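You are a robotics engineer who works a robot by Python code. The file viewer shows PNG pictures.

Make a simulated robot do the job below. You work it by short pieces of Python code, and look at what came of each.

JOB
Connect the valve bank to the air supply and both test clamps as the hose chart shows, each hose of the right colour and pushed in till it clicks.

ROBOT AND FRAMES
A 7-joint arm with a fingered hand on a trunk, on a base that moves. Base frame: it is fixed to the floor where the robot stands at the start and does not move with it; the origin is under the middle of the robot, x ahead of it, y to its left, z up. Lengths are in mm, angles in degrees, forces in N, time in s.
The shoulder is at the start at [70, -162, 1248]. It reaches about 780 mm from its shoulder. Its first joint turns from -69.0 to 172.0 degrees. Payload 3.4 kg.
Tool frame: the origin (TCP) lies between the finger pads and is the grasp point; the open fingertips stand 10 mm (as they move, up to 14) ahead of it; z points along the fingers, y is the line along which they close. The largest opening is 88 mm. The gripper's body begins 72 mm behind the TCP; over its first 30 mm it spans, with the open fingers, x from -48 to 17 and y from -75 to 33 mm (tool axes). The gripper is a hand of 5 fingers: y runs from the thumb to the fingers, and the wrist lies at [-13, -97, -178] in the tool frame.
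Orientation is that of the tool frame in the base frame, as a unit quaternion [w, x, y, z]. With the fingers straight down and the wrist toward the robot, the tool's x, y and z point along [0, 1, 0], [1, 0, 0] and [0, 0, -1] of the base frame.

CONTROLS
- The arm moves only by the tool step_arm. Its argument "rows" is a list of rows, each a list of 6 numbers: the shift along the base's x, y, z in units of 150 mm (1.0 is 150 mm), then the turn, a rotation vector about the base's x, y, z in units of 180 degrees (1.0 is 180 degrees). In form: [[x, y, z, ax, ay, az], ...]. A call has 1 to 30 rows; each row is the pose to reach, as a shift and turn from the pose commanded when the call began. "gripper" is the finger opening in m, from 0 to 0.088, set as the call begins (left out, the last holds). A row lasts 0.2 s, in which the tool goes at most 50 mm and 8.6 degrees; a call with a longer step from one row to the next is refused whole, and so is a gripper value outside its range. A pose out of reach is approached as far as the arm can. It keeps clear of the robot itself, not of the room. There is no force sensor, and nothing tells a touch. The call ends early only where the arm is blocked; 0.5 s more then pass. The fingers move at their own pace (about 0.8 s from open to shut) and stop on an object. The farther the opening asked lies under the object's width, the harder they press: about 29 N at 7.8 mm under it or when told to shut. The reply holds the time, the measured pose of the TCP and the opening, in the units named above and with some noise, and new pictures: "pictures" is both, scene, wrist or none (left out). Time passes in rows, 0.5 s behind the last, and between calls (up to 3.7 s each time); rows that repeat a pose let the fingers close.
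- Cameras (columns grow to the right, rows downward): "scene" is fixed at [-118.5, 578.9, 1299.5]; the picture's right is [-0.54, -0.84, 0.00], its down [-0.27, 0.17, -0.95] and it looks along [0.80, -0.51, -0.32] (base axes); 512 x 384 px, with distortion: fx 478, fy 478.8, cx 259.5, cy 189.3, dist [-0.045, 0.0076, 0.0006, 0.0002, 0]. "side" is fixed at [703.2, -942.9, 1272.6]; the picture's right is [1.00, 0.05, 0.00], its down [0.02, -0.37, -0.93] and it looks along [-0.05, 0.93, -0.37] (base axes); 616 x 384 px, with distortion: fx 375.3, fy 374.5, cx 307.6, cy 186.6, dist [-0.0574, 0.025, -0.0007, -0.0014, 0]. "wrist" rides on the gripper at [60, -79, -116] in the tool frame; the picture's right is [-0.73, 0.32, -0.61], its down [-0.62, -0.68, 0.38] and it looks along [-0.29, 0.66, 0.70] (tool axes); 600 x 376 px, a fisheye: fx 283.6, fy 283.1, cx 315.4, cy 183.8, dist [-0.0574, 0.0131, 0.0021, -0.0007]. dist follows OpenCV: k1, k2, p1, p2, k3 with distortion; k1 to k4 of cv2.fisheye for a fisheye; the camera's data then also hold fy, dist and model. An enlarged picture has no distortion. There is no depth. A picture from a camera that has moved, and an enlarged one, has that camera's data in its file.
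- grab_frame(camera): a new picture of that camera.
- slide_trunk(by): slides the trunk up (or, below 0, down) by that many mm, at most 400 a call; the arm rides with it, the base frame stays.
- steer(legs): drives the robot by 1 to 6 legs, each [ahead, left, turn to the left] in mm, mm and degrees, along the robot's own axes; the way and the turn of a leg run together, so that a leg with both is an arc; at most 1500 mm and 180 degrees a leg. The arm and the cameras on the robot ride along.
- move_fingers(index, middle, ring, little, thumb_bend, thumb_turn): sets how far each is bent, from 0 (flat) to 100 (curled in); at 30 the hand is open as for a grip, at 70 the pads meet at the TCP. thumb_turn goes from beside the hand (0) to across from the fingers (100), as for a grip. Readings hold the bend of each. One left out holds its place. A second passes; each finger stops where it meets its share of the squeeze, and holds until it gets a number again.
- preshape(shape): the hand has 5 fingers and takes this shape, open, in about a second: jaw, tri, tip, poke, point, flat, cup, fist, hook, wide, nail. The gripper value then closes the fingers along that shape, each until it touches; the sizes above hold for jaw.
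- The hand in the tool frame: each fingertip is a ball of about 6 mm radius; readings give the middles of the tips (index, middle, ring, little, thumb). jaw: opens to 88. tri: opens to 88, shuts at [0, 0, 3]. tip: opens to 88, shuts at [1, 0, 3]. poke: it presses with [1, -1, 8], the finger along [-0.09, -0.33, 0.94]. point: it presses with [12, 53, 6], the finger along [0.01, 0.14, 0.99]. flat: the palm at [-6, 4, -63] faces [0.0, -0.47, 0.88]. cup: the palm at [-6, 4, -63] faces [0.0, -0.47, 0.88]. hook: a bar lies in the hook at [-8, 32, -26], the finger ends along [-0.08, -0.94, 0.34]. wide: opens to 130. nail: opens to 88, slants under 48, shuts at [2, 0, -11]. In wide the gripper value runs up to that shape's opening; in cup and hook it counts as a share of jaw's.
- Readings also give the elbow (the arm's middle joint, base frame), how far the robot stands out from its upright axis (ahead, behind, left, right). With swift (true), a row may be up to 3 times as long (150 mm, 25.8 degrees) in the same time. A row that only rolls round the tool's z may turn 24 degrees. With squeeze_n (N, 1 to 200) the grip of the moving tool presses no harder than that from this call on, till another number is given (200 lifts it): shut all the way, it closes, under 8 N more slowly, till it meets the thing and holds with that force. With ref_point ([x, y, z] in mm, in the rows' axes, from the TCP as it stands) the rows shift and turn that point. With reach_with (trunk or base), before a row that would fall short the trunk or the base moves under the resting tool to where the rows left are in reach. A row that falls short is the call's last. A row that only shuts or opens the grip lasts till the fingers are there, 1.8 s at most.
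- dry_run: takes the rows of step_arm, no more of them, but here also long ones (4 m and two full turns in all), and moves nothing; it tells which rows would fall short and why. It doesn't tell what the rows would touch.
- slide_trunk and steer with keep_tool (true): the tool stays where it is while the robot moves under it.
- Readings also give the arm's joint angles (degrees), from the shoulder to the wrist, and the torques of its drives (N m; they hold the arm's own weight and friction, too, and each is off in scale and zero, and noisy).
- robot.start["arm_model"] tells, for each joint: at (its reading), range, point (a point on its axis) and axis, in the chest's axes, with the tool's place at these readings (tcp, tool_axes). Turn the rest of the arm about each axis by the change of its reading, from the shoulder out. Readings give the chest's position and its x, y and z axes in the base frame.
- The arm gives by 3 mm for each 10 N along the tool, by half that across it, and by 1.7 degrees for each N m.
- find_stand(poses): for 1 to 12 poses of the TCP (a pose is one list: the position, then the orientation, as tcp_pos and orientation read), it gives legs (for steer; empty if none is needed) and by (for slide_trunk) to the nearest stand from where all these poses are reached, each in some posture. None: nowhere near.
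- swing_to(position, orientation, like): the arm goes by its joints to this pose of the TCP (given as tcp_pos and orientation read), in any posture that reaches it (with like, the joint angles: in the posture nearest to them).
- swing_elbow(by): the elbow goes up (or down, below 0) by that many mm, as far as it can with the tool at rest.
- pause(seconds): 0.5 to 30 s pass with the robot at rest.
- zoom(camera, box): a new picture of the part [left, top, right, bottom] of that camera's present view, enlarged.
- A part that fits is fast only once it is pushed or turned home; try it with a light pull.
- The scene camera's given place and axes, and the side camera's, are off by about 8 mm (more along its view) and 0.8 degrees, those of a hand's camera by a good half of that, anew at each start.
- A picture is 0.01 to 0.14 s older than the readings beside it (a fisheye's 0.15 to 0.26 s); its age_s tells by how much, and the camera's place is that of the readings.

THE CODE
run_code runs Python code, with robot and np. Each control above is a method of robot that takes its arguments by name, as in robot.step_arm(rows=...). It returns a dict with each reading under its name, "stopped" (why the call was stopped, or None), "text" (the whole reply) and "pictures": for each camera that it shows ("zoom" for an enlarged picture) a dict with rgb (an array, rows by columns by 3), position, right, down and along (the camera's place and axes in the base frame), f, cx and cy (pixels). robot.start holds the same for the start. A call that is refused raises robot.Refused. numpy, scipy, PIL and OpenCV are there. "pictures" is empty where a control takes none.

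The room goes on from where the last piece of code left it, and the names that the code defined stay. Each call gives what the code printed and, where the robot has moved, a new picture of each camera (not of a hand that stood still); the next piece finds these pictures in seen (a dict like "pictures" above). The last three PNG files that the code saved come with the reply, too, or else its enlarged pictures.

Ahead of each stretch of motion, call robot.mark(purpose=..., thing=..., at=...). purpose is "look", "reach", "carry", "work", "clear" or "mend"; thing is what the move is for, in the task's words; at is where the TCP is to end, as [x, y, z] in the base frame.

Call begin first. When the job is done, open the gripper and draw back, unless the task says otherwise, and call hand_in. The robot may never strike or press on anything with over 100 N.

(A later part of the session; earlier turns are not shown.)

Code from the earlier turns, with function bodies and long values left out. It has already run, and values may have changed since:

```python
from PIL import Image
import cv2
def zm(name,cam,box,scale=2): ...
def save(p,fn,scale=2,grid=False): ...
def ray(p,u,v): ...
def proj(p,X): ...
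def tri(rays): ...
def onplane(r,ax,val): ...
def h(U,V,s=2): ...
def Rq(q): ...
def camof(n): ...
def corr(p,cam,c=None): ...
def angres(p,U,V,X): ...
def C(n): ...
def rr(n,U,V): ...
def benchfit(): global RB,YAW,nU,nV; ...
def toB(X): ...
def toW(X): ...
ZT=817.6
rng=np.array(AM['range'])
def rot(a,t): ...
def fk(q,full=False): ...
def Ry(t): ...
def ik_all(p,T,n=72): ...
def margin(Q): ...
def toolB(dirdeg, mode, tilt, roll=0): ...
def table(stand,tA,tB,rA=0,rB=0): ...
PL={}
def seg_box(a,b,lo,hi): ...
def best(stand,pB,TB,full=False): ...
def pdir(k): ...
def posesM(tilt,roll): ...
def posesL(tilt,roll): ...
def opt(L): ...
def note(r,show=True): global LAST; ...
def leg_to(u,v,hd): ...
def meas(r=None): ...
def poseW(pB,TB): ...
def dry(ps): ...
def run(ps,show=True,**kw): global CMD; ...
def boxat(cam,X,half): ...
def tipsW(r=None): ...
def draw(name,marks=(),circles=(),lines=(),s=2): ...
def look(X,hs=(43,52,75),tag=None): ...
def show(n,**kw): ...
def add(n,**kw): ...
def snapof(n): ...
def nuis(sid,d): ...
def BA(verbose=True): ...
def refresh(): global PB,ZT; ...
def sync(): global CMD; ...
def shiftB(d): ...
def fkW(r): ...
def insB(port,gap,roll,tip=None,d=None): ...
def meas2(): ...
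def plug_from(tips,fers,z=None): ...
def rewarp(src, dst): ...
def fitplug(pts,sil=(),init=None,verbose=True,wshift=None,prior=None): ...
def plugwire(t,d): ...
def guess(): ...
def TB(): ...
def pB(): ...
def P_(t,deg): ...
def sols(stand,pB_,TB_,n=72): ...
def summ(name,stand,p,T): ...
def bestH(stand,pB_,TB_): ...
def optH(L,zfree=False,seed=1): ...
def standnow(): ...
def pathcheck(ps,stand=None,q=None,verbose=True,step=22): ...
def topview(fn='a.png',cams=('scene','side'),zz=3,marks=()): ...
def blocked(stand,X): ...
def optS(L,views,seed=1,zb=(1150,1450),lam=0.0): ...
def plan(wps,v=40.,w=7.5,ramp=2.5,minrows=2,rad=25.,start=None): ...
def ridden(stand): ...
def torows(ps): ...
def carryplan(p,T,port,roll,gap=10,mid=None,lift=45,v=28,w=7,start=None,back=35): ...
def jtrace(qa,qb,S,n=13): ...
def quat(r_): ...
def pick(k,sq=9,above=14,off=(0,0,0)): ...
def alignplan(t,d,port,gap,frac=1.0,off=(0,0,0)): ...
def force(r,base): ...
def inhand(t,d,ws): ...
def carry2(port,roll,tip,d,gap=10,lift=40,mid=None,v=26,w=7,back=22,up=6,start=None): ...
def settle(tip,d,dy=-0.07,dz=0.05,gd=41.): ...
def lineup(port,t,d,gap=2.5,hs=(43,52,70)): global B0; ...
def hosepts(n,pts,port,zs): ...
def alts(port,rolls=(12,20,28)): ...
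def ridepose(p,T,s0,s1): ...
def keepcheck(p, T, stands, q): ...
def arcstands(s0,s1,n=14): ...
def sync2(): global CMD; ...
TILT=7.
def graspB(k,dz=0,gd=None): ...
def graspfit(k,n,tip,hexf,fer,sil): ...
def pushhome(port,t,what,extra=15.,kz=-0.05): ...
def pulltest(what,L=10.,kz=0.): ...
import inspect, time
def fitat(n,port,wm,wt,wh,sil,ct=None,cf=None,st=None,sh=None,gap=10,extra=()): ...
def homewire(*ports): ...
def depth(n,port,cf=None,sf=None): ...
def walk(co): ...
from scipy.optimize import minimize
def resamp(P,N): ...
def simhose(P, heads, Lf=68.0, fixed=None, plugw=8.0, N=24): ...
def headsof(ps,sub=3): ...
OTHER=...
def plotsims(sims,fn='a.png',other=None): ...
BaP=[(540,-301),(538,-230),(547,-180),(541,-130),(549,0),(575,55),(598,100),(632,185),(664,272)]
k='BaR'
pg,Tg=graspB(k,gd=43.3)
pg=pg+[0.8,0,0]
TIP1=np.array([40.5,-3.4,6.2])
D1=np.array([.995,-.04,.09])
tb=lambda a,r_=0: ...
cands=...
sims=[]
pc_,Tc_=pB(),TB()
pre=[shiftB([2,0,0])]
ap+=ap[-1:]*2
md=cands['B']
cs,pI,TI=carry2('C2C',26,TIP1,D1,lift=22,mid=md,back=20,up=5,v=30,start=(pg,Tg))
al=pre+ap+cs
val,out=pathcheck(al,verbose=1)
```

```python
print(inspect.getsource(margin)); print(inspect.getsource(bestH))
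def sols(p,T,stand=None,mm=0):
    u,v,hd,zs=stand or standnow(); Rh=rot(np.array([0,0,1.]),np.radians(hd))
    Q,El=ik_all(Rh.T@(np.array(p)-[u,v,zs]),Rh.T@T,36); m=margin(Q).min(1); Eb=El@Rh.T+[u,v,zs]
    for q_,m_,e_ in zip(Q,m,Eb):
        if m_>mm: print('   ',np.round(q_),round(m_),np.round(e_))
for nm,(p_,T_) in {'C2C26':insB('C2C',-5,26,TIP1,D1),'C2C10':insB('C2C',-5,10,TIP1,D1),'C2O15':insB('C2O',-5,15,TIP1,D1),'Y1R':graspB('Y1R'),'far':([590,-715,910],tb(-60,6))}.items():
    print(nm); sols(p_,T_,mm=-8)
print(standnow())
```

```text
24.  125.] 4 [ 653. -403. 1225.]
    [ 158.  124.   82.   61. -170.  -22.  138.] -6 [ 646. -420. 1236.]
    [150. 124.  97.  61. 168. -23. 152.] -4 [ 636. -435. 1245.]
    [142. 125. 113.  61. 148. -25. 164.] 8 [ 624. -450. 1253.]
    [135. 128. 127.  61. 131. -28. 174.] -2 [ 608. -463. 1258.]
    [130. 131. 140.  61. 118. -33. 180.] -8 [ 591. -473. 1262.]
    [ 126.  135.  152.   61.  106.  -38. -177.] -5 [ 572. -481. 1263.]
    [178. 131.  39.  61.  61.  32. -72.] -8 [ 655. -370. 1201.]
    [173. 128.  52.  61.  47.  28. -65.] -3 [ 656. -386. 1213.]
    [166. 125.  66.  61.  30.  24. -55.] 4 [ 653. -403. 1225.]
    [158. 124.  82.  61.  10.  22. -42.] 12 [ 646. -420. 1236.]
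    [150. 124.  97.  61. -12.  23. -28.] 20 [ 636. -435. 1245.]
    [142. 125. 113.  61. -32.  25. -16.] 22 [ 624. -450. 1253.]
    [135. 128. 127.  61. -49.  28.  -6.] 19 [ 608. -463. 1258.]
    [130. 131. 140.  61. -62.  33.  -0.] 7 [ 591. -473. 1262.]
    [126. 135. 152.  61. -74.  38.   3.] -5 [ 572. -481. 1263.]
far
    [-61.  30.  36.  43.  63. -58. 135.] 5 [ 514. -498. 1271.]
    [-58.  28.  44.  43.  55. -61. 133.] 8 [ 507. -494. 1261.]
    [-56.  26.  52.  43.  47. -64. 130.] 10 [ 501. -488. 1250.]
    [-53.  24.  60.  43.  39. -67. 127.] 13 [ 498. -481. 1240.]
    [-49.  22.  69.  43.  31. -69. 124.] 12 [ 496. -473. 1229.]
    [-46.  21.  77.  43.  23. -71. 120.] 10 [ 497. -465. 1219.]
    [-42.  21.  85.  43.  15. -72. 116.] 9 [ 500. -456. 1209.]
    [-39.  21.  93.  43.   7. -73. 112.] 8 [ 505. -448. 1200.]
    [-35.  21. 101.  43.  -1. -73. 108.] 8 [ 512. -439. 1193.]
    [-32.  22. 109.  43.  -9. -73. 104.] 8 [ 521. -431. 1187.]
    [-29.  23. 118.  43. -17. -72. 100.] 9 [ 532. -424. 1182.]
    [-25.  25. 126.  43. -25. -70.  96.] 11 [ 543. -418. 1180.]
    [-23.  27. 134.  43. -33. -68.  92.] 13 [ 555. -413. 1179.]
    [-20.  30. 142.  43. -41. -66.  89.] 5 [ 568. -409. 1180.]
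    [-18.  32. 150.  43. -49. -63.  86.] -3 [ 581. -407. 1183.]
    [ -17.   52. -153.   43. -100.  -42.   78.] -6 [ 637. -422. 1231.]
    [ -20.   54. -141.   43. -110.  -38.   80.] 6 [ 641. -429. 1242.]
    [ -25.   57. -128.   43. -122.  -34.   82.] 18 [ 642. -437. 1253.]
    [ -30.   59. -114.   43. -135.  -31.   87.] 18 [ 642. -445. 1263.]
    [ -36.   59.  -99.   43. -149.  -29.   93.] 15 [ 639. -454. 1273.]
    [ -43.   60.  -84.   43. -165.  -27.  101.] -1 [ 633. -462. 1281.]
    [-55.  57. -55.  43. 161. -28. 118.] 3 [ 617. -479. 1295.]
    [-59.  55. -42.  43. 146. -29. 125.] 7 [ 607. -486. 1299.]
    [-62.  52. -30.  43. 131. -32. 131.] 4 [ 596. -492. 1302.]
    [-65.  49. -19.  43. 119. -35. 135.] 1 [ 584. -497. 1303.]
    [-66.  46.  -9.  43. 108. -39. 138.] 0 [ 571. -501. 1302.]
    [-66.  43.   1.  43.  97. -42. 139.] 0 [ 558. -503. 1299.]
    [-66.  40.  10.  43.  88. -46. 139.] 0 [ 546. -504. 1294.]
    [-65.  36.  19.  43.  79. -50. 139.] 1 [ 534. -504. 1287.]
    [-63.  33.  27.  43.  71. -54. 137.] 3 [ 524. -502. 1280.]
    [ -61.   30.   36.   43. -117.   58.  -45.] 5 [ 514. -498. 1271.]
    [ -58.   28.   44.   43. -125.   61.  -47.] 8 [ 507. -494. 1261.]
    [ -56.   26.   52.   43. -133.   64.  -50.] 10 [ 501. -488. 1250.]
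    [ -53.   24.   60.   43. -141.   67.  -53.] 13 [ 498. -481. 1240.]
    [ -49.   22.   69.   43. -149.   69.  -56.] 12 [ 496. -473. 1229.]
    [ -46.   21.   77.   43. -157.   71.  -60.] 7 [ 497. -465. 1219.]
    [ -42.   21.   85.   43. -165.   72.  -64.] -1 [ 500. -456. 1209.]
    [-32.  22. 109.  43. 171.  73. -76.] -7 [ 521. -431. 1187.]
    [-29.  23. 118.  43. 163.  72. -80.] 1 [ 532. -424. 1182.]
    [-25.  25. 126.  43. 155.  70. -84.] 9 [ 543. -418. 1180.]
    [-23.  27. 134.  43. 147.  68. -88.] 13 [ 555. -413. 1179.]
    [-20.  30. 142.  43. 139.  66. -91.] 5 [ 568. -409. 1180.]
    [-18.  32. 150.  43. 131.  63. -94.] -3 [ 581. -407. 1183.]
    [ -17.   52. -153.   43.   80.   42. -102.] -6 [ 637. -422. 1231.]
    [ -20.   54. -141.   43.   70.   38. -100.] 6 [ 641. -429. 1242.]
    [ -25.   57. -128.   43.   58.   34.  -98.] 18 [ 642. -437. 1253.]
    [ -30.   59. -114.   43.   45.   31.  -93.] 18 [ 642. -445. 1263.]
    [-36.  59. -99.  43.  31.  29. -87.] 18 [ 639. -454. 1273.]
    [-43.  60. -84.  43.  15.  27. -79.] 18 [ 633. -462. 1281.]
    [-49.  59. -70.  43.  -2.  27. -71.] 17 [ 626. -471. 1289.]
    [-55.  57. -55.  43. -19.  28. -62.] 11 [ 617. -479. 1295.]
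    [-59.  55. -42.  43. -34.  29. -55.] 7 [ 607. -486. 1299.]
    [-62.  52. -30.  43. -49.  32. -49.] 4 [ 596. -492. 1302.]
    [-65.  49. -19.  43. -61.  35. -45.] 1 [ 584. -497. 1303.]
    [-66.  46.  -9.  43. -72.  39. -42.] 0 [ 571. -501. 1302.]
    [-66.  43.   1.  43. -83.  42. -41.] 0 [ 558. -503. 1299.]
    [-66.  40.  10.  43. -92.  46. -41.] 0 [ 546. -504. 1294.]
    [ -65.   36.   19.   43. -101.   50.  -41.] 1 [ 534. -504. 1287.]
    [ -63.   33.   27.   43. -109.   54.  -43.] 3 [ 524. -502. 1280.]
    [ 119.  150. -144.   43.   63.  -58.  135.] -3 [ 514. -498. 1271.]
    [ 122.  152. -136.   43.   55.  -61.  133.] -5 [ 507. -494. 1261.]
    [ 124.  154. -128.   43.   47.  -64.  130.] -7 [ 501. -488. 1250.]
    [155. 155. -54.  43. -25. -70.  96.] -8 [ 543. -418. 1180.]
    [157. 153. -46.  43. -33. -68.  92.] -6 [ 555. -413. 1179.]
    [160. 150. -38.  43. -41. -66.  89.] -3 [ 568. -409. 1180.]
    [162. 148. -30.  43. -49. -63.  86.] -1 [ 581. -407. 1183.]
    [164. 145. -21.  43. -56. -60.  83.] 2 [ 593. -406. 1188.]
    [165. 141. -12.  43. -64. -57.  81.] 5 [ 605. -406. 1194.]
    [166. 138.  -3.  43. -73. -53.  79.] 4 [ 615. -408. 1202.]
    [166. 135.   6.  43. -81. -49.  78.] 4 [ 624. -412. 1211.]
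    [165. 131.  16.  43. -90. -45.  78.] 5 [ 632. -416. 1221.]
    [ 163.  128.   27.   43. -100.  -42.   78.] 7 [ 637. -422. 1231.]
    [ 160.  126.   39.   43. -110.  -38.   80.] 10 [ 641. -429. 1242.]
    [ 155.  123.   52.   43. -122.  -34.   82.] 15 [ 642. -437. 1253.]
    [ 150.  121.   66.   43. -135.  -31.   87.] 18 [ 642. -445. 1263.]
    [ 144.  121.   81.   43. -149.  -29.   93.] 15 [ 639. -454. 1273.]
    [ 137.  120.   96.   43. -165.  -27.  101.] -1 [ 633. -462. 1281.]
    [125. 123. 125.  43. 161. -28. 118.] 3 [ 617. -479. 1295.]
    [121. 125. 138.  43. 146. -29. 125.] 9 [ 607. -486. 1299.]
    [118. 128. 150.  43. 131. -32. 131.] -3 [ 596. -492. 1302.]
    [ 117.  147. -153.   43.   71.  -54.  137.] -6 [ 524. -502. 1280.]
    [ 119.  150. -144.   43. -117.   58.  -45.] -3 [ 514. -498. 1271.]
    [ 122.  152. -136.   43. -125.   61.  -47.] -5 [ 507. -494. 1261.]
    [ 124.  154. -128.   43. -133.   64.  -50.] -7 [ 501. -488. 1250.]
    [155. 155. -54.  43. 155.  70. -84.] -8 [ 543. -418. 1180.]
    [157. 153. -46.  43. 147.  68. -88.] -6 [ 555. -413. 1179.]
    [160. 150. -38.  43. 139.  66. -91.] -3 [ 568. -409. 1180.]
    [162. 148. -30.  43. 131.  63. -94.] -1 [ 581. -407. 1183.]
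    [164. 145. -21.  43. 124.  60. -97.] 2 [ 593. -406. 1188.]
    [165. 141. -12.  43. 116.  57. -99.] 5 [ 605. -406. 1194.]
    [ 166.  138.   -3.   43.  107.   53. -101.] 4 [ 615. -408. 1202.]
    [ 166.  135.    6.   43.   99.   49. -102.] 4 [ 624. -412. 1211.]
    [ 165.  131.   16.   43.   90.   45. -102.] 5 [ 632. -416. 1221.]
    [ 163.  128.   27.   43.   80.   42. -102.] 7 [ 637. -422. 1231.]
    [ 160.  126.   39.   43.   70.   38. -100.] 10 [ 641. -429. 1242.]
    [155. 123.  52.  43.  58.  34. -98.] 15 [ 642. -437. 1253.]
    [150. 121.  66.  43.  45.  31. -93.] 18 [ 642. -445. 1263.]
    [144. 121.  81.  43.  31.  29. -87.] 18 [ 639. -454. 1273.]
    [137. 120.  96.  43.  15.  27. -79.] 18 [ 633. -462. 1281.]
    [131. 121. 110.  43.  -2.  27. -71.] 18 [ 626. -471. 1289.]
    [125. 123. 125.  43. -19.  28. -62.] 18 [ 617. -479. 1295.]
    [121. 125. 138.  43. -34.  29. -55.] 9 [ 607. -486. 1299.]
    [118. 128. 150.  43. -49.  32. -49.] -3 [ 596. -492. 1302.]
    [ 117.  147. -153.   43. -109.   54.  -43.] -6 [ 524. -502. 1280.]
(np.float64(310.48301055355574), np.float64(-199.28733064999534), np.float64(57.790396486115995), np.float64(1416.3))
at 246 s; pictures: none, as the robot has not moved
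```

```python
def sols(p,T,stand=None,mm=-10,q3=(-135,60),n=24):
    u,v,hd,zs=stand or standnow(); Rh=rot(np.array([0,0,1.]),np.radians(hd))
    Q,El=ik_all(Rh.T@(np.array(p)-[u,v,zs]),Rh.T@T,n); m=margin(Q).min(1); Eb=El@Rh.T+[u,v,zs]
    for q_,m_,e_ in zip(Q,m,Eb):
        if q_[0]<90 and q_[1]<100 and q3[0]<q_[2]<q3[1] and q_[5]>0: print('   ',np.round(q_),round(m_),np.round(e_))
for nm,(p_,T_) in {'C2C26':insB('C2C',-5,26,TIP1,D1),'C2C10':insB('C2C',-5,10,TIP1,D1),'C2O15':insB('C2O',-5,15,TIP1,D1),'Y1R':graspB('Y1R')}.items():
    print(nm); sols(p_,T_)
```

```text
C2C26
    [ -43.   27.   41.   78. -142.   64.  -69.] 17 [ 528. -452. 1208.]
    [ -37.   21.   50.   78. -149.   70.  -79.] 11 [ 514. -426. 1181.]
    [ -14.   80.  -80.   78. -143.    7.   24.] 21 [ 731. -398. 1338.]
    [ -48.   75.  -33.   78. -120.   15.  -11.] 18 [ 705. -429. 1337.]
    [ -59.   67.  -11.   78. -117.   24.  -25.] 7 [ 675. -454. 1328.]
    [ -60.   59.    2.   78. -120.   33.  -35.] 6 [ 642. -472. 1312.]
    [ -58.   50.   13.   78. -124.   42.  -44.] 8 [ 608. -481. 1291.]
    [ -54.   42.   22.   78. -129.   50.  -52.] 12 [ 577. -481. 1265.]
    [ -49.   34.   32.   78. -135.   57.  -61.] 17 [ 550. -471. 1237.]
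C2C10
    [ -38.   25.   37.   83. -164.   75.  -59.] 0 [ 528. -431. 1187.]
    [ -31.   18.   46.   83. -172.   78.  -70.] -8 [ 511. -401. 1161.]
    [-24.  12.  56.  83. 179.  78. -81.] -15 [ 503. -364. 1139.]
    [   7.   79.  -96.   83. -130.   31.   14.] 34 [ 741. -378. 1331.]
    [ -33.   76.  -44.   83. -131.   39.    2.] 33 [ 715. -413. 1326.]
    [ -48.   68.  -18.   83. -134.   47.   -9.] 18 [ 684. -440. 1314.]
    [ -52.   59.   -3.   83. -138.   54.  -19.] 14 [ 650. -459. 1295.]
    [ -51.   50.    9.   83. -143.   61.  -29.] 15 [ 615. -467. 1271.]
    [ -48.   41.   18.   83. -150.   67.  -38.] 14 [ 581. -465. 1244.]
    [ -44.   33.   28.   83. -157.   72.  -48.] 7 [ 551. -453. 1216.]
C2O15
    [ -35.   23.   35.   88. -163.   79.  -57.] 1 [ 526. -417. 1175.]
    [ -28.   16.   45.   88. -172.   82.  -68.] -8 [ 508. -383. 1150.]
    [-21.  10.  55.  88. 180.  82. -79.] -16 [ 499. -343. 1129.]
    [  20.   79. -104.   88. -131.   32.   17.] 33 [ 749. -367. 1335.]
    [ -26.   77.  -47.   88. -131.   41.    4.] 33 [ 722. -403. 1326.]
    [ -44.   69.  -19.   88. -133.   49.   -6.] 22 [ 691. -432. 1310.]
    [ -48.   59.   -3.   88. -137.   57.  -16.] 18 [ 655. -451. 1289.]
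    [ -47.   50.    8.   88. -143.   64.  -26.] 17 [ 619. -460. 1262.]
    [ -45.   40.   17.   88. -149.   70.  -36.] 11 [ 583. -456. 1233.]
    [ -40.   32.   26.   88. -156.   75.  -47.] 6 [ 552. -442. 1204.]
Y1R
    [ -55.   18.   26.   61. -122.   69.   -2.] 11 [ 459. -472. 1229.]
    [ -51.   13.   38.   61. -133.   76.   -7.] 5 [ 440. -455. 1211.]
    [ -46.    8.   51.   61. -144.   81.  -13.] 0 [ 428. -433. 1192.]
    [  -5.   51. -135.   61.   54.   30.  -69.] 12 [ 656. -378. 1207.]
    [ -14.   55. -114.   61.   30.   24.  -55.] 33 [ 653. -403. 1225.]
    [-26.  56. -90.  61.  -1.  22. -35.] 36 [ 642. -428. 1241.]
    [-38.  55. -67.  61. -32.  25. -16.] 28 [ 624. -450. 1253.]
    [-48.  51. -46.  61. -56.  30.  -3.] 18 [ 600. -468. 1260.]
    [-54.  45. -28.  61. -74.  38.   3.] 12 [ 572. -481. 1263.]
    [-57.  39. -13.  61. -88.  46.   5.] 9 [ 542. -489. 1261.]
    [ -58.   32.    1.   61. -100.   54.    5.] 8 [ 512. -489. 1255.]
    [ -57.   25.   14.   61. -111.   62.    2.] 9 [ 483. -484. 1243.]
at 246 s; pictures: none, as the robot has not moved
```

```python
def family(ps,q3=-100,stand=None):
    u,v,hd,zs=stand or standnow(); Rh=rot(np.array([0,0,1.]),np.radians(hd)); out=[]
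    for p,r_ in ps:
        Q,El=ik_all(Rh.T@(toB(p)-[u,v,zs]),Rh.T@(RB.inv()*r_).as_matrix(),72)
        if len(Q)==0: return None
        ok=(Q[:,0]<100)&(Q[:,1]<110)&(Q[:,5]>0); Q=Q[ok]
        if len(Q)==0: return None
        out.append(Q[np.argmin(np.abs(Q[:,2]-q3))])
    return np.array(out)
res_=[]
for a2,r2 in ((-85,-10),(-75,-10),(-75,0)):
  for a3,r3 in ((-55,-15),(-45,-20),(-30,-20),(-40,-10),(-15,-25)):
    for a4,r4 in ((-20,-10),(-8,-8),(-8,2)):
        md=[([520,-600,885],tb(-88,-5)),([570,-720,910],tb(a2,r2)),([690,-660,910],tb(a3,r3)),([735,-535,893],tb(a4,r4))]
        cs,pI,TI=carry2('C2C',12,TIP1,D1,lift=22,mid=md,back=20,up=5,v=30,start=(pg,Tg))
        sc_=[]
        for q3_ in (-110,-85):
            Q=family(cs,q3_); sc_+= [Q[:,5].min().round(),np.abs(np.diff(Q,axis=0)).max().round(),margin(Q).min().round()]
        res_.append(((a2,r2,a3,r3,a4,r4),len(cs),sc_))
for x in sorted(res_,key=lambda x:max(x[2][1],x[2][4]))[:14]: print(x[0],x[1],[float(y) for y in x[2]])
```

```text
Traceback (most recent call last):
  File "code161", line 19, in <module>
    Q=family(cs,q3_); sc_+= [Q[:,5].min().round(),np.abs(np.diff(Q,axis=0)).max().round(),margin(Q).min().round()]
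                             ~^^^^^
TypeError: 'NoneType' object is not subscriptable
at 246 s; pictures: none, as the robot has not moved
```

```python
res_=[]
for a2,r2 in ((-85,-5),(-75,-5),(-70,5)):
  for a3,r3 in ((-55,-5),(-45,-15),(-30,-15),(-40,0),(-15,-20)):
    for a4,r4 in ((-20,-10),(-8,-8),(-8,2)):
        md=[([520,-600,885],tb(-88,0)),([570,-715,915],tb(a2,r2)),([680,-650,915],tb(a3,r3)),([735,-535,893],tb(a4,r4))]
        cs,pI,TI=carry2('C2C',12,TIP1,D1,lift=22,mid=md,back=20,up=5,v=30,start=(pg,Tg))
        sc_=[]
        for q3_ in (-110,-85):
            Q=family(cs,q3_)
            sc_+= [Q[:,5].min().round(),np.abs(np.diff(Q,axis=0)).max().round(),margin(Q).min().round()] if Q is not None else [0,999,0]
        res_.append(((a2,r2,a3,r3,a4,r4),len(cs),sc_))
for x in sorted(res_,key=lambda x:max(x[2][1],x[2][4]))[:16]: print(x[0],x[1],[float(y) for y in x[2]])
```

```text
(-75, -5, -55, -5, -20, -10) 33 [10.0, 31.0, 8.0, 15.0, 242.0, -139.0]
(-75, -5, -55, -5, -8, 2) 34 [10.0, 30.0, 10.0, 15.0, 242.0, -139.0]
(-75, -5, -45, -15, -20, -10) 33 [10.0, 31.0, 9.0, 15.0, 242.0, -139.0]
(-75, -5, -45, -15, -8, 2) 34 [10.0, 30.0, 9.0, 15.0, 242.0, -139.0]
(-75, -5, -30, -15, -20, -10) 35 [10.0, 30.0, 10.0, 15.0, 242.0, -139.0]
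(-75, -5, -30, -15, -8, 2) 34 [10.0, 31.0, 9.0, 15.0, 242.0, -139.0]
(-75, -5, -40, 0, -20, -10) 34 [10.0, 32.0, 12.0, 15.0, 242.0, -139.0]
(-75, -5, -40, 0, -8, 2) 33 [10.0, 34.0, 10.0, 15.0, 242.0, -139.0]
(-75, -5, -15, -20, -20, -10) 37 [10.0, 31.0, 10.0, 15.0, 242.0, -139.0]
(-75, -5, -15, -20, -8, 2) 36 [10.0, 31.0, 9.0, 15.0, 242.0, -139.0]
(-70, 5, -55, -5, -20, -10) 33 [10.0, 31.0, 21.0, 15.0, 242.0, -139.0]
(-70, 5, -55, -5, -8, 2) 34 [10.0, 30.0, 21.0, 15.0, 242.0, -139.0]
(-70, 5, -45, -15, -20, -10) 33 [10.0, 31.0, 22.0, 15.0, 242.0, -139.0]
(-70, 5, -45, -15, -8, 2) 33 [10.0, 31.0, 21.0, 15.0, 242.0, -139.0]
(-70, 5, -30, -15, -20, -10) 35 [10.0, 34.0, 23.0, 15.0, 242.0, -139.0]
(-70, 5, -30, -15, -8, 2) 34 [10.0, 34.0, 21.0, 15.0, 242.0, -139.0]
at 246 s; pictures: none, as the robot has not moved
```

```python
def family(ps,q3=-100,stand=None):
    u,v,hd,zs=stand or standnow(); Rh=rot(np.array([0,0,1.]),np.radians(hd)); out=[]
    for p,r_ in ps:
        Q,El=ik_all(Rh.T@(toB(p)-[u,v,zs]),Rh.T@(RB.inv()*r_).as_matrix(),120)
        if len(Q)==0: return None
        ok=(Q[:,0]<100)&(Q[:,0]>-80)&(Q[:,1]<110)&(Q[:,1]>15)&(Q[:,5]>0); Q=Q[ok]
        if len(Q)==0: return None
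        out.append(Q[np.argmin(np.abs(Q[:,2]-q3))])
    return np.array(out)
md=[([530,-440,868],tb(-89,-14)),([522,-600,888],tb(-86,-8)),([572,-718,915],tb(-68,0)),([685,-660,915],tb(-32,-14)),([735,-540,895],tb(-8,-6))]
cs,pI,TI=carry2('C2C',12,TIP1,D1,lift=22,mid=md,back=20,up=5,v=30,start=(pg,Tg))
Qa=family(cs,-105); Qb=family(cs,-75)
for (p,q),qa,qb in zip(cs,Qa,Qb): print(np.round(toB(p)),np.round(qa),np.round(qb))
al=pre+ap+cs; dry(al[1::2][:30])
sims=[]
for Lf in (68,130):
    o=simhose(BaP,headsof(cs),Lf=Lf); sims.append((o,cs)); print(Lf,np.round(o[-1][-2:]).tolist())
plotsims(sims)
```

```text
[ 539. -310.  835.] [  17.   62. -106.   92.  -81.   22.   66.] [ -4.  62. -76.  92. -92.  34.  67.]
[ 539. -310.  843.] [  17.   63. -106.   95.  -84.   23.   68.] [ -5.  63. -75.  95. -94.  34.  69.]
[ 539. -311.  849.] [  18.   64. -106.   96.  -85.   23.   69.] [ -6.  64. -74.  96. -94.  35.  69.]
[ 538. -332.  855.] [  14.   66. -105.   95.  -76.   23.   58.] [ -6.  66. -77.  95. -86.  33.  61.]
[ 536. -361.  859.] [   9.   67. -102.   92.  -64.   25.   42.] [-11.  67. -74.  92. -77.  34.  49.]
[ 534. -390.  862.] [   9.   68. -106.   88.  -49.   27.   26.] [-11.  68. -78.  88. -65.  34.  35.]
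[ 532. -418.  865.] [   4.   68. -103.   84.  -42.   30.   15.] [-16.  68. -75.  84. -58.  37.  25.]
[ 530. -447.  869.] [   3.   68. -107.   81.  -32.   32.    4.] [-21.  68. -73.  81. -54.  39.  18.]
[ 528. -476.  872.] [  -3.   68. -104.   78.  -29.   33.   -2.] [-21.  68. -77.  78. -47.  38.   9.]
[ 527. -505.  876.] [  -5.   68. -107.   75.  -20.   31.  -12.] [-27.  68. -74.  75. -44.  37.   3.]
[ 525. -533.  880.] [ -11.   67. -104.   72.  -16.   31.  -19.] [-28.  67. -78.  72. -36.  35.  -6.]
[ 524. -562.  883.] [ -13.   66. -107.   68.   -6.   32.  -30.] [-32.  66. -76.  68. -31.  35. -14.]
[ 526. -591.  888.] [ -18.   65. -104.   64.   -2.   33.  -36.] [-36.  65. -75.  64. -27.  35. -21.]
[ 532. -619.  893.] [ -20.   64. -107.   60.    6.   33.  -45.] [-39.  64. -74.  60. -23.  35. -28.]
[ 541. -645.  898.] [ -25.   63. -104.   55.    9.   34.  -52.] [-42.  63. -73.  55. -20.  35. -36.]
[ 552. -672.  904.] [ -26.   62. -107.   50.   16.   35.  -60.] [-44.  62. -73.  50. -17.  35. -43.]
[ 567. -696.  910.] [ -30.   60. -106.   45.   17.   35.  -65.] [-45.  60. -73.  45. -14.  35. -50.]
[ 587. -705.  914.] [ -29.   61. -106.   44.   12.   32.  -66.] [-44.  61. -73.  44. -20.  32. -50.]
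[ 607. -700.  915.] [ -25.   64. -107.   48.    1.   27.  -60.] [-40.  64. -76.  48. -30.  29. -44.]
[ 627. -690.  915.] [ -22.   67. -104.   52.  -22.   24.  -45.] [-37.  67. -76.  52. -47.  28. -32.]
[ 647. -679.  915.] [ -16.   69. -106.   55.  -40.   24.  -32.] [-34.  69. -76.  55. -63.  29. -22.]
[ 667. -667.  915.] [ -14.   70. -103.   58.  -63.   26.  -18.] [-30.  70. -77.  58. -77.  31. -13.]
[ 685. -648.  912.] [  -8.   72. -107.   63.  -80.   27.   -5.] [-26.  72. -78.  63. -91.  33.  -4.]
[ 700. -623.  909.] [  -6.   74. -103.   68.  -98.   30.    6.] [ -23.   74.  -79.   68. -104.   35.    4.]
[ 711. -597.  904.] [  -1.   75. -106.   74. -111.   32.   15.] [ -27.   75.  -71.   74. -116.   39.   10.]
[ 722. -570.  900.] [  -2.   76. -100.   78. -121.   35.   20.] [ -24.   76.  -72.   78. -124.   41.   15.]
[ 731. -543.  896.] [   3.   77. -103.   82. -128.   36.   24.] [ -21.   77.  -72.   82. -130.   41.   18.]
[ 737. -515.  892.] [   8.   78. -106.   85. -134.   36.   27.] [ -20.   78.  -72.   85. -134.   41.   19.]
[ 741. -486.  888.] [  12.   79. -109.   87. -138.   34.   29.] [ -19.   79.  -72.   87. -137.   38.   21.]
[ 746. -458.  885.] [   6.   80.  -99.   89. -141.   32.   28.] [ -17.   80.  -72.   89. -140.   35.   21.]
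[ 758. -444.  880.] [  10.   80. -102.   87. -139.   29.   25.] [ -12.   80.  -76.   87. -138.   32.   19.]
[ 765. -444.  878.] [  12.   80. -103.   85. -137.   28.   23.] [  -9.   80.  -78.   85. -135.   31.   16.]
[ 765. -444.  878.] [  12.   80. -103.   85. -137.   28.   23.] [  -9.   80.  -78.   85. -135.   31.   16.]
[ 765. -444.  878.] [  12.   80. -103.   85. -137.   28.   23.] [  -9.   80.  -78.   85. -135.   31.   16.]
dry 27 every row is in reach
fingertips at the last pose, as now bent (base frame): [[853.0, -273.0, 874.0], [839.0, -272.0, 873.0], [820.0, -278.0, 931.0], [810.0, -280.0, 934.0], [843.0, -253.0, 878.0]]
68 [[589.0, -99.0], [595.0, -47.0]]
130 [[585.0, -97.0], [594.0, -46.0]]
at 246 s; pictures: scene, wrist, side, a.png
```

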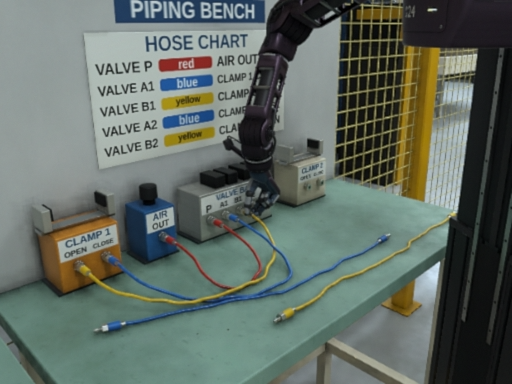

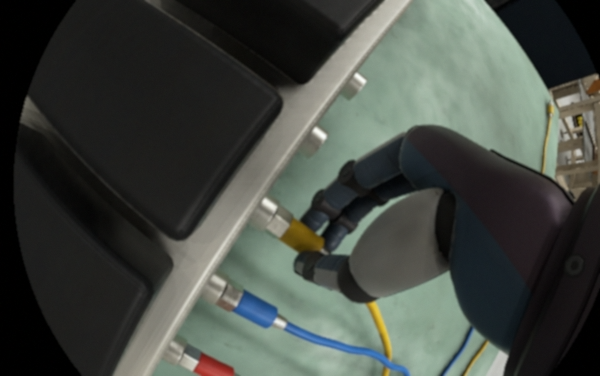

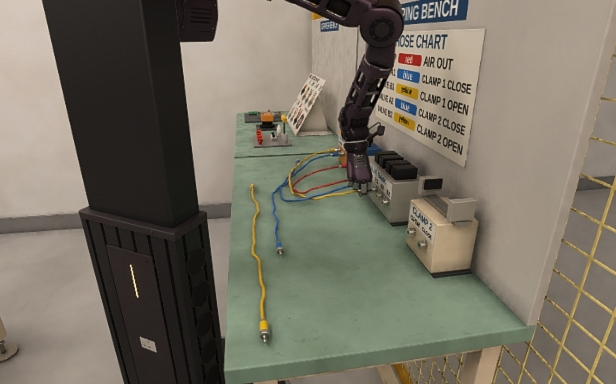

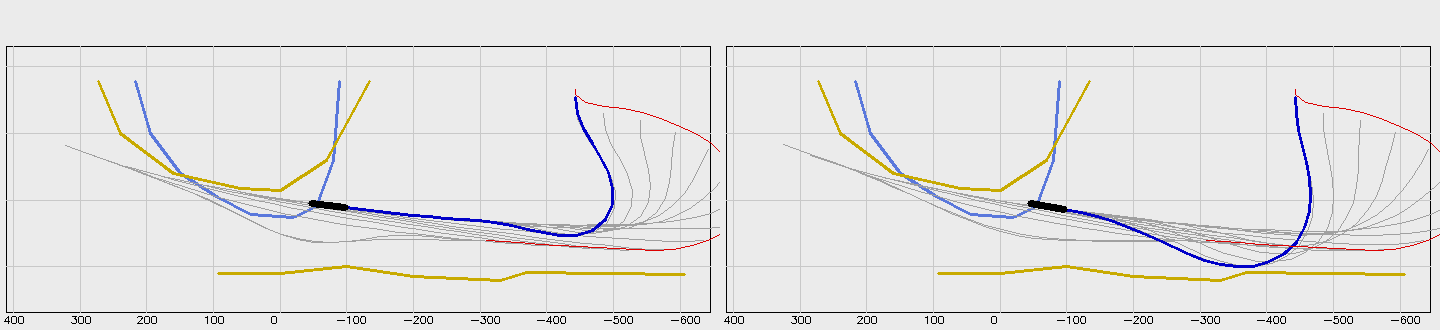

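```python
robot.mark(purpose='clear',thing='yellow hose plug in valve B1',at=[float(x) for x in pre[-1][0]])
r=run(pre,gripper=0.028); print(r['fingertips'])
robot.mark(purpose='reach',thing='right plug of the second blue hose',at=[float(x) for x in ap[-1][0]])
r=run(ap); print(r['fingertips'])
n=look(toW(PL[k][0]-25*PL[k][1])); show(n,lines=plugwire(*PL[k])); print(n)
```

```text
t 247.0 stopped None tcpB [ 786.31 -136.76  876.5 ] w 20.3 q [54.9, 61.5, -120.3, 88.7, -120.2, 43.1, 19.7]
  err pos [-0.5  -0.4  -0.01] rot [-0.03 -0.   -0.01]
[[6.5, 16.9, 3.5], [-6.9, 17.0, 3.2], [-20.8, -6.5, -48.0], [-30.3, -6.0, -54.4], [-0.7, -18.3, 2.6]]
t 251.2 stopped None tcpB [ 537.79 -311.41  830.5 ] w 28.2 q [20.9, 60.2, -112.5, 90.6, -74.7, 20.1, 60.8]
  err pos [-1.48 -1.54 -0.04] rot [-0.08  0.24  0.18]
[[6.8, 20.4, 3.4], [-7.1, 20.0, 3.1], [-21.1, -6.1, -46.3], [-30.4, -5.9, -52.6], [-0.2, -20.7, 2.1]]
89
at 251 s; pictures: scene, wrist, side, a.png, b.png, c.png
```

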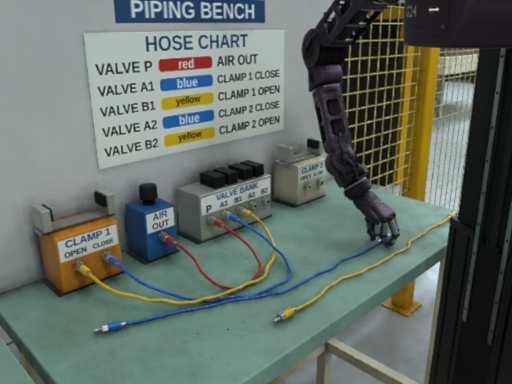

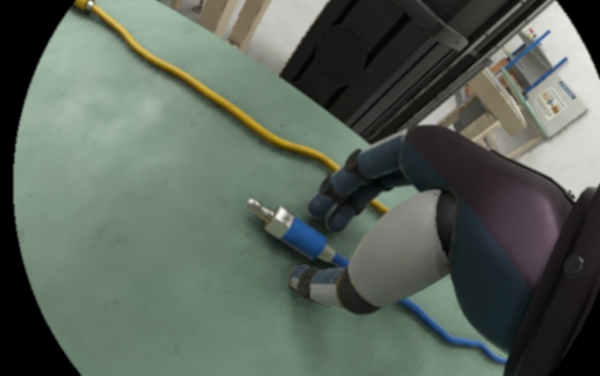

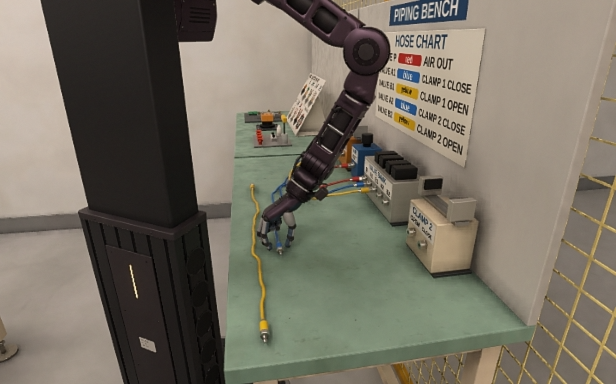

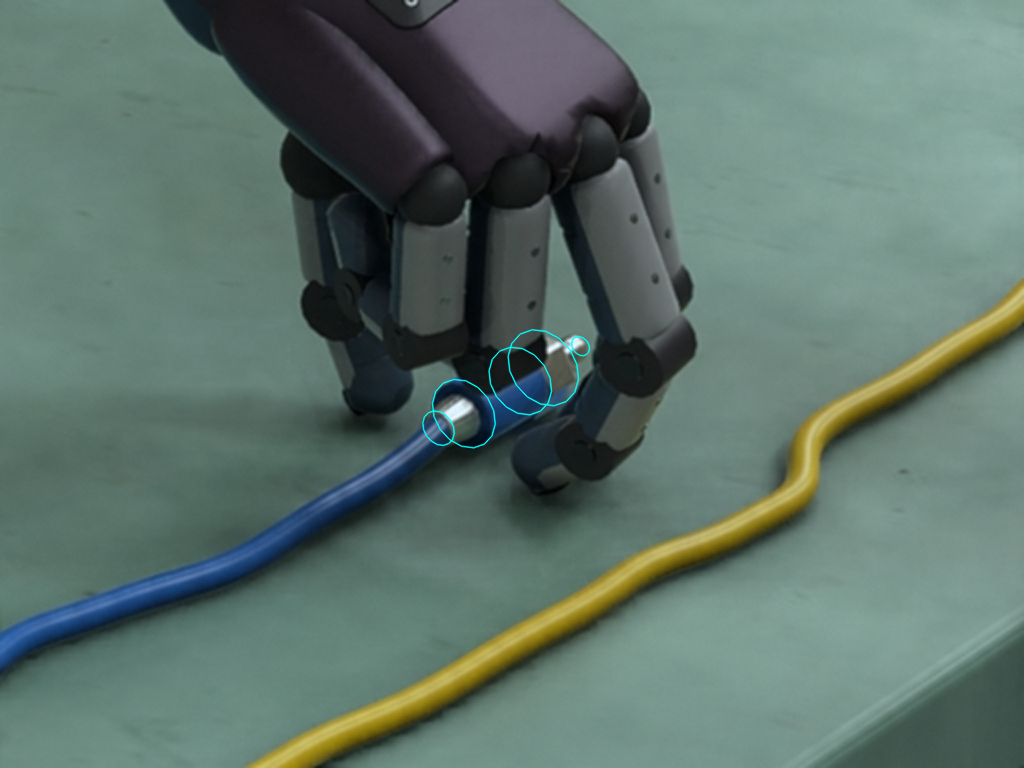

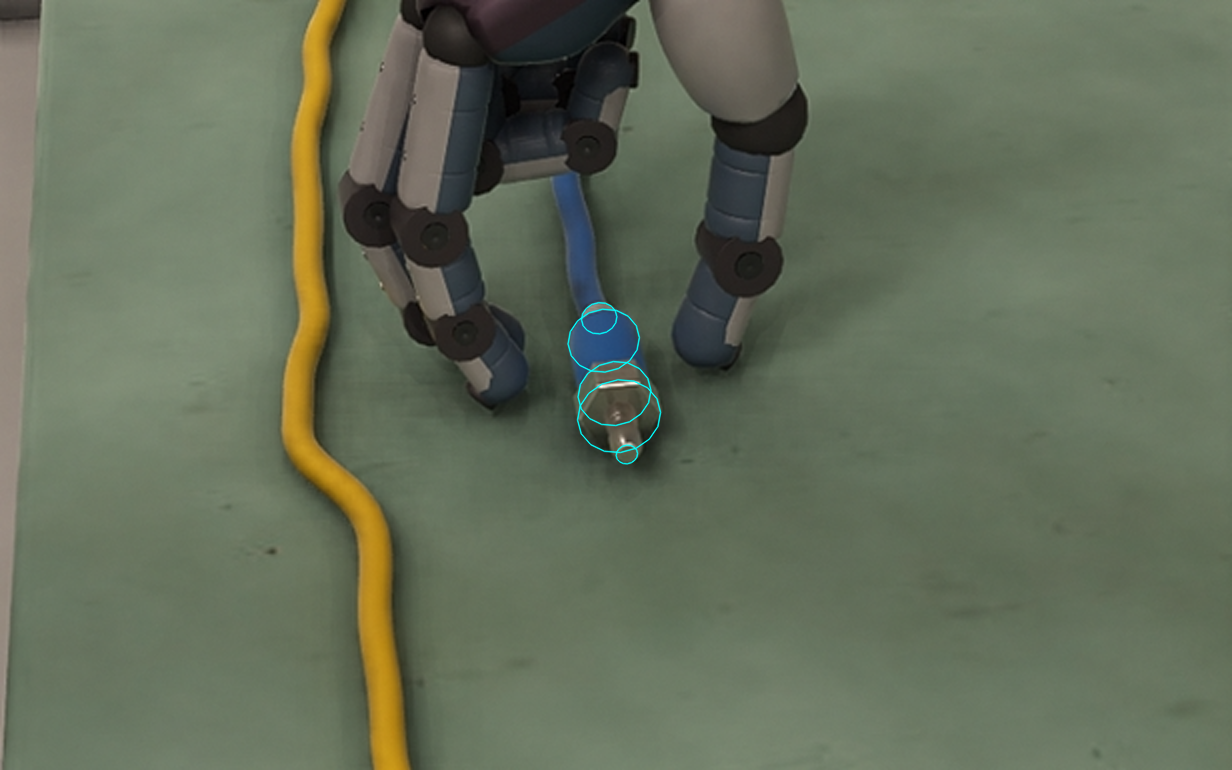

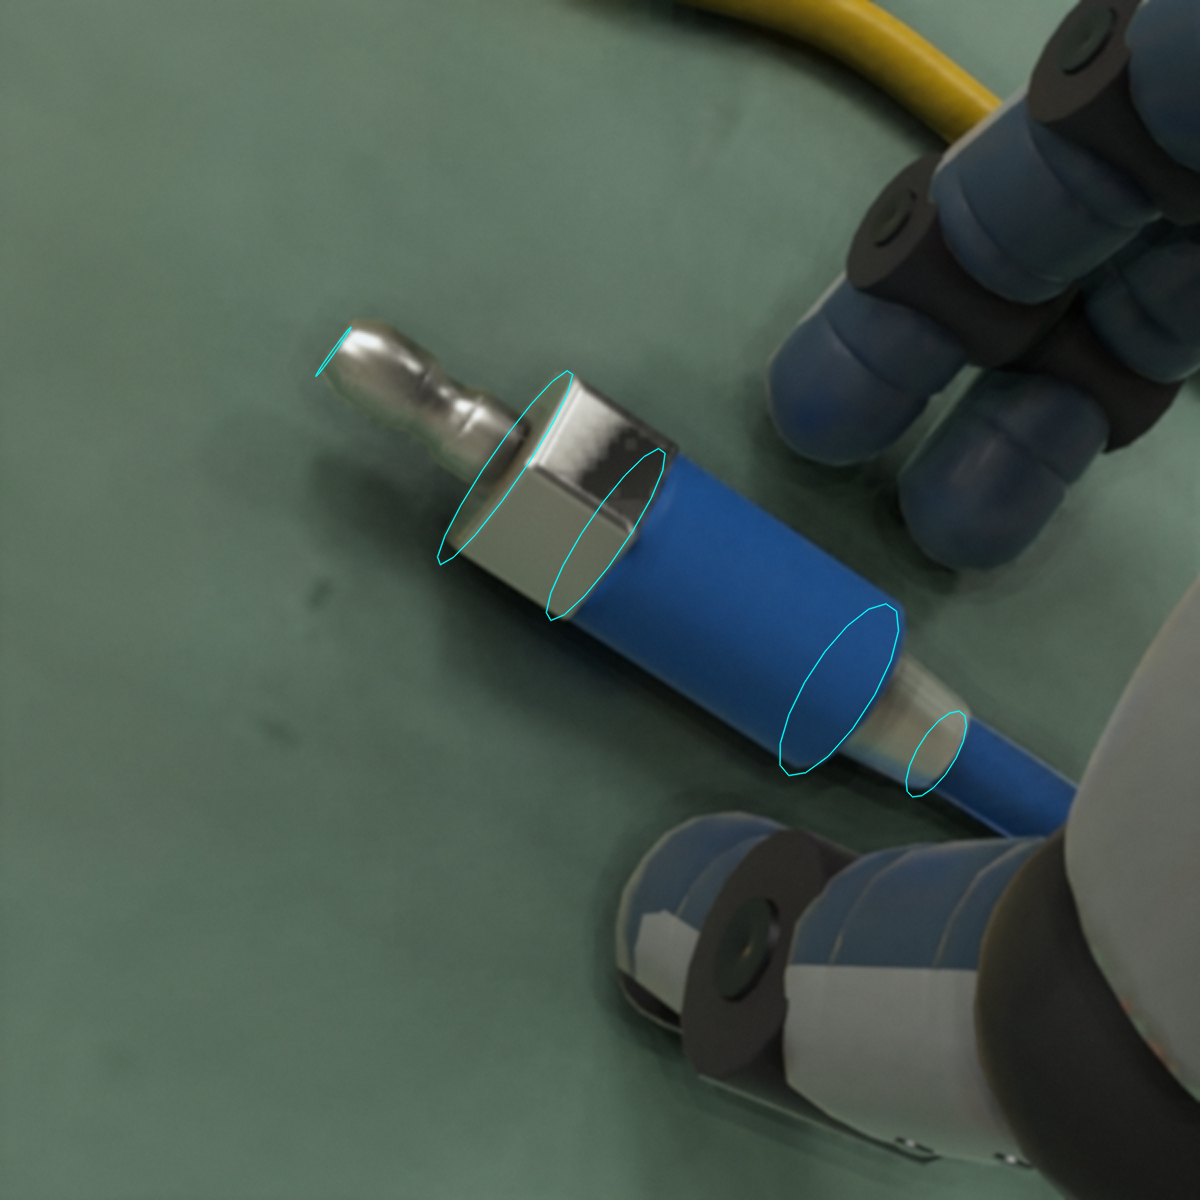

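```python
gd_,off_=graspfit('BaR',89,(337,349),(511,461),(945,753),[(705,472),(870,582),(600,638),(770,753)])
if 39.8<gd_<42.8 and abs(off_[1]+1.5)<2:
    r=run([shiftB([0,0,0])],gripper=0.0,squeeze_n=9); print(r['fingertips'],r['bend'])
    n=look(toW(PL[k][0]-25*PL[k][1])); Image.fromarray(draw(f'w{n}')).save('c.png'); print(n)
```

```text
tip [ 539.77 -353.15  828.99] yaw,pitch [-89.58   0.61] wshift [ 0.25 -0.22 -0.54] sd [0.23 0.31 0.26 0.29 0.37] maxres 1.8
GD 41.1 axis at TCP [ 0.   -1.98  1.75] dir [0.99 0.   0.11]
t 252.5 stopped None tcpB [ 537.6  -311.78  830.5 ] w 10.4 q [20.9, 60.2, -112.6, 90.6, -74.9, 20.0, 60.9]
  err pos [-1.67 -1.91 -0.04] rot [-0.24  0.27  0.34]
[[7.5, 9.0, 3.6], [-6.3, 7.1, 2.7], [-21.1, -6.1, -46.3], [-30.4, -5.9, -52.6], [0.0, -15.0, 2.6]] [66.0, 70.0, 95.0, 96.0, 63.0, 100.0]
90
at 253 s; pictures: scene, wrist, side, c.png
```

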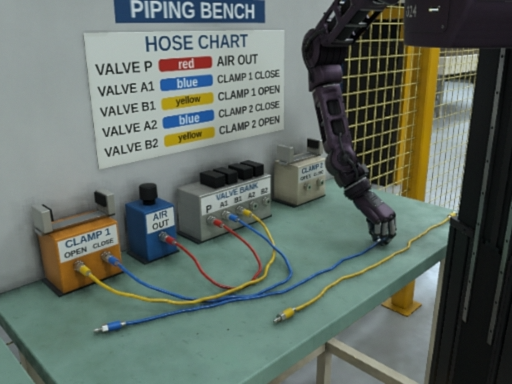

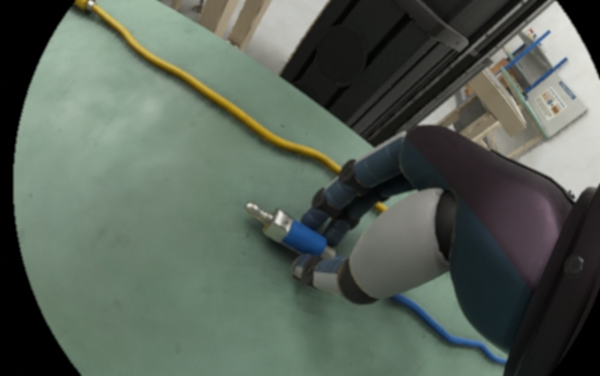

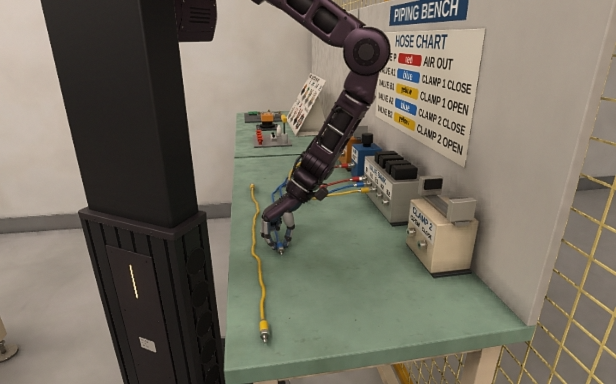

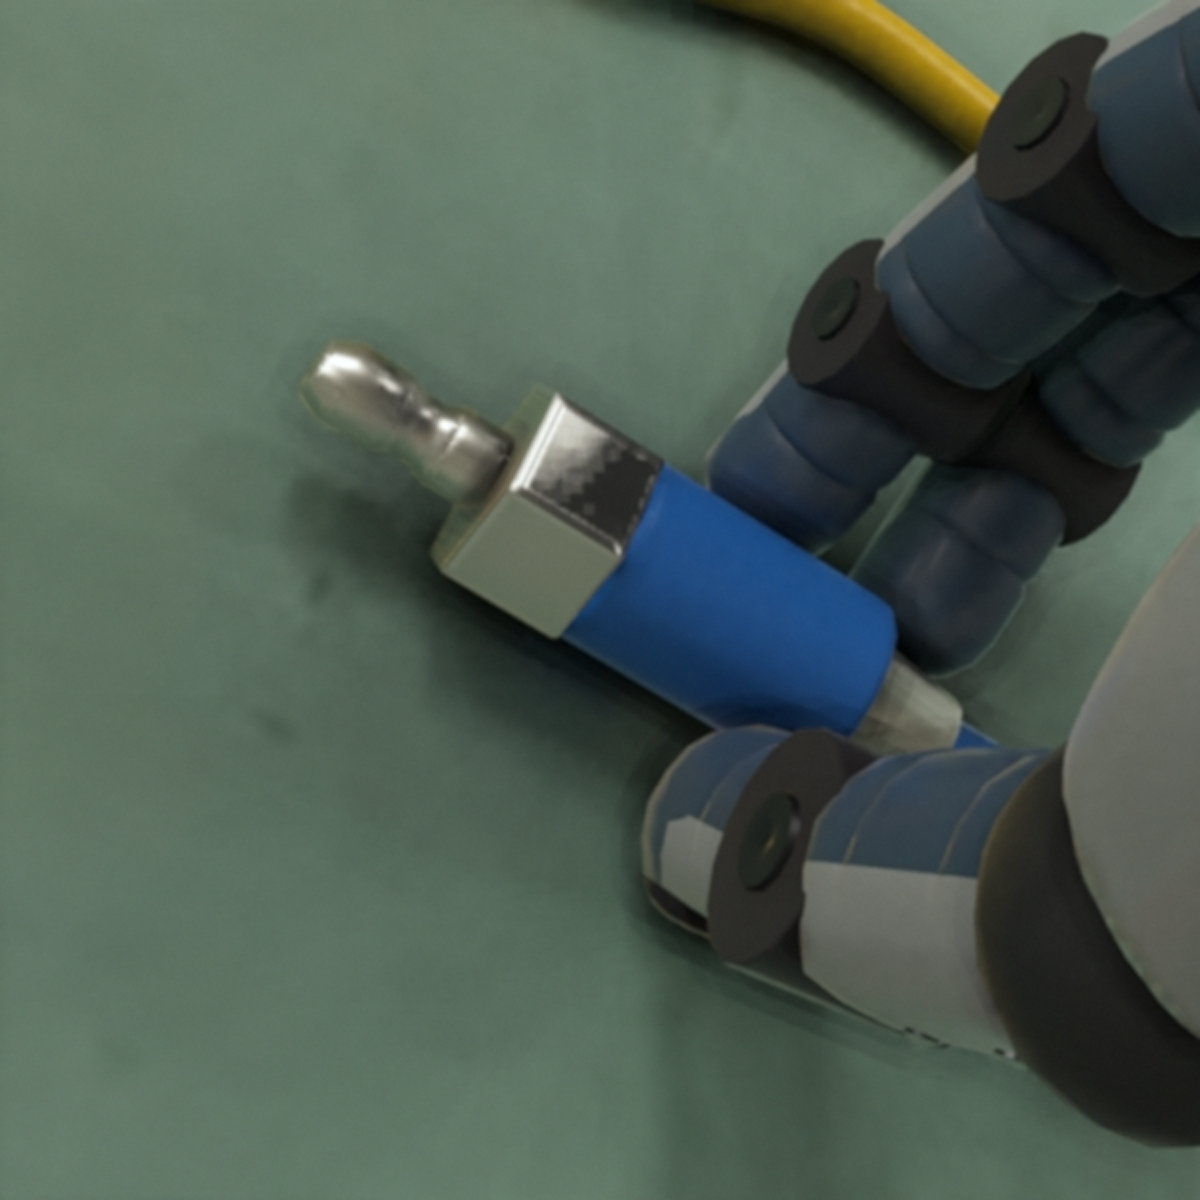

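```python
pc_,Tc_=pB(),TB()
pr=[poseW(pc_+[0,0,4],Tc_),poseW(pc_+[0,0,12],Tc_)]
c1=pr+plan([poseW(pc_+[0,-3,22],Tc_),poseW([528,-440,868],tb(-90,-14)),poseW([518,-600,888],tb(-88,-8))],v=26,w=7,start=list(pr[-1]),ramp=2.0)
robot.mark(purpose='carry',thing='second blue hose: draw it clear of the connected hoses, then its right plug to clamp 2 CLOSE',at=[float(x) for x in toW(pI)])
r=run(c1); print(len(c1),r['fingertips'],r['joint torques'])
zm('c_left','scene',[150,225,330,345]); Image.fromarray(draw('c_left')).save('c.png')
topview('a.png')
```

```text
t 256.8 stopped None tcpB [ 518.79 -602.49  885.6 ] w 8.3 q [-35.0, 63.2, -78.9, 59.5, -17.6, 36.9, -27.2]
  err pos [ 0.79 -2.49 -2.4 ] rot [-0.19 -0.21 -0.06]
16 [[7.7, 9.8, 3.0], [-7.0, 6.7, 3.1], [-21.2, -3.5, -54.9], [-31.1, -4.6, -60.2], [0.2, -12.0, 2.7]] [-5.64, 8.49, -1.96, -0.49, -0.22, 0.4, 0.01]
at 257 s; pictures: scene, wrist, side, c.png, a.png
```

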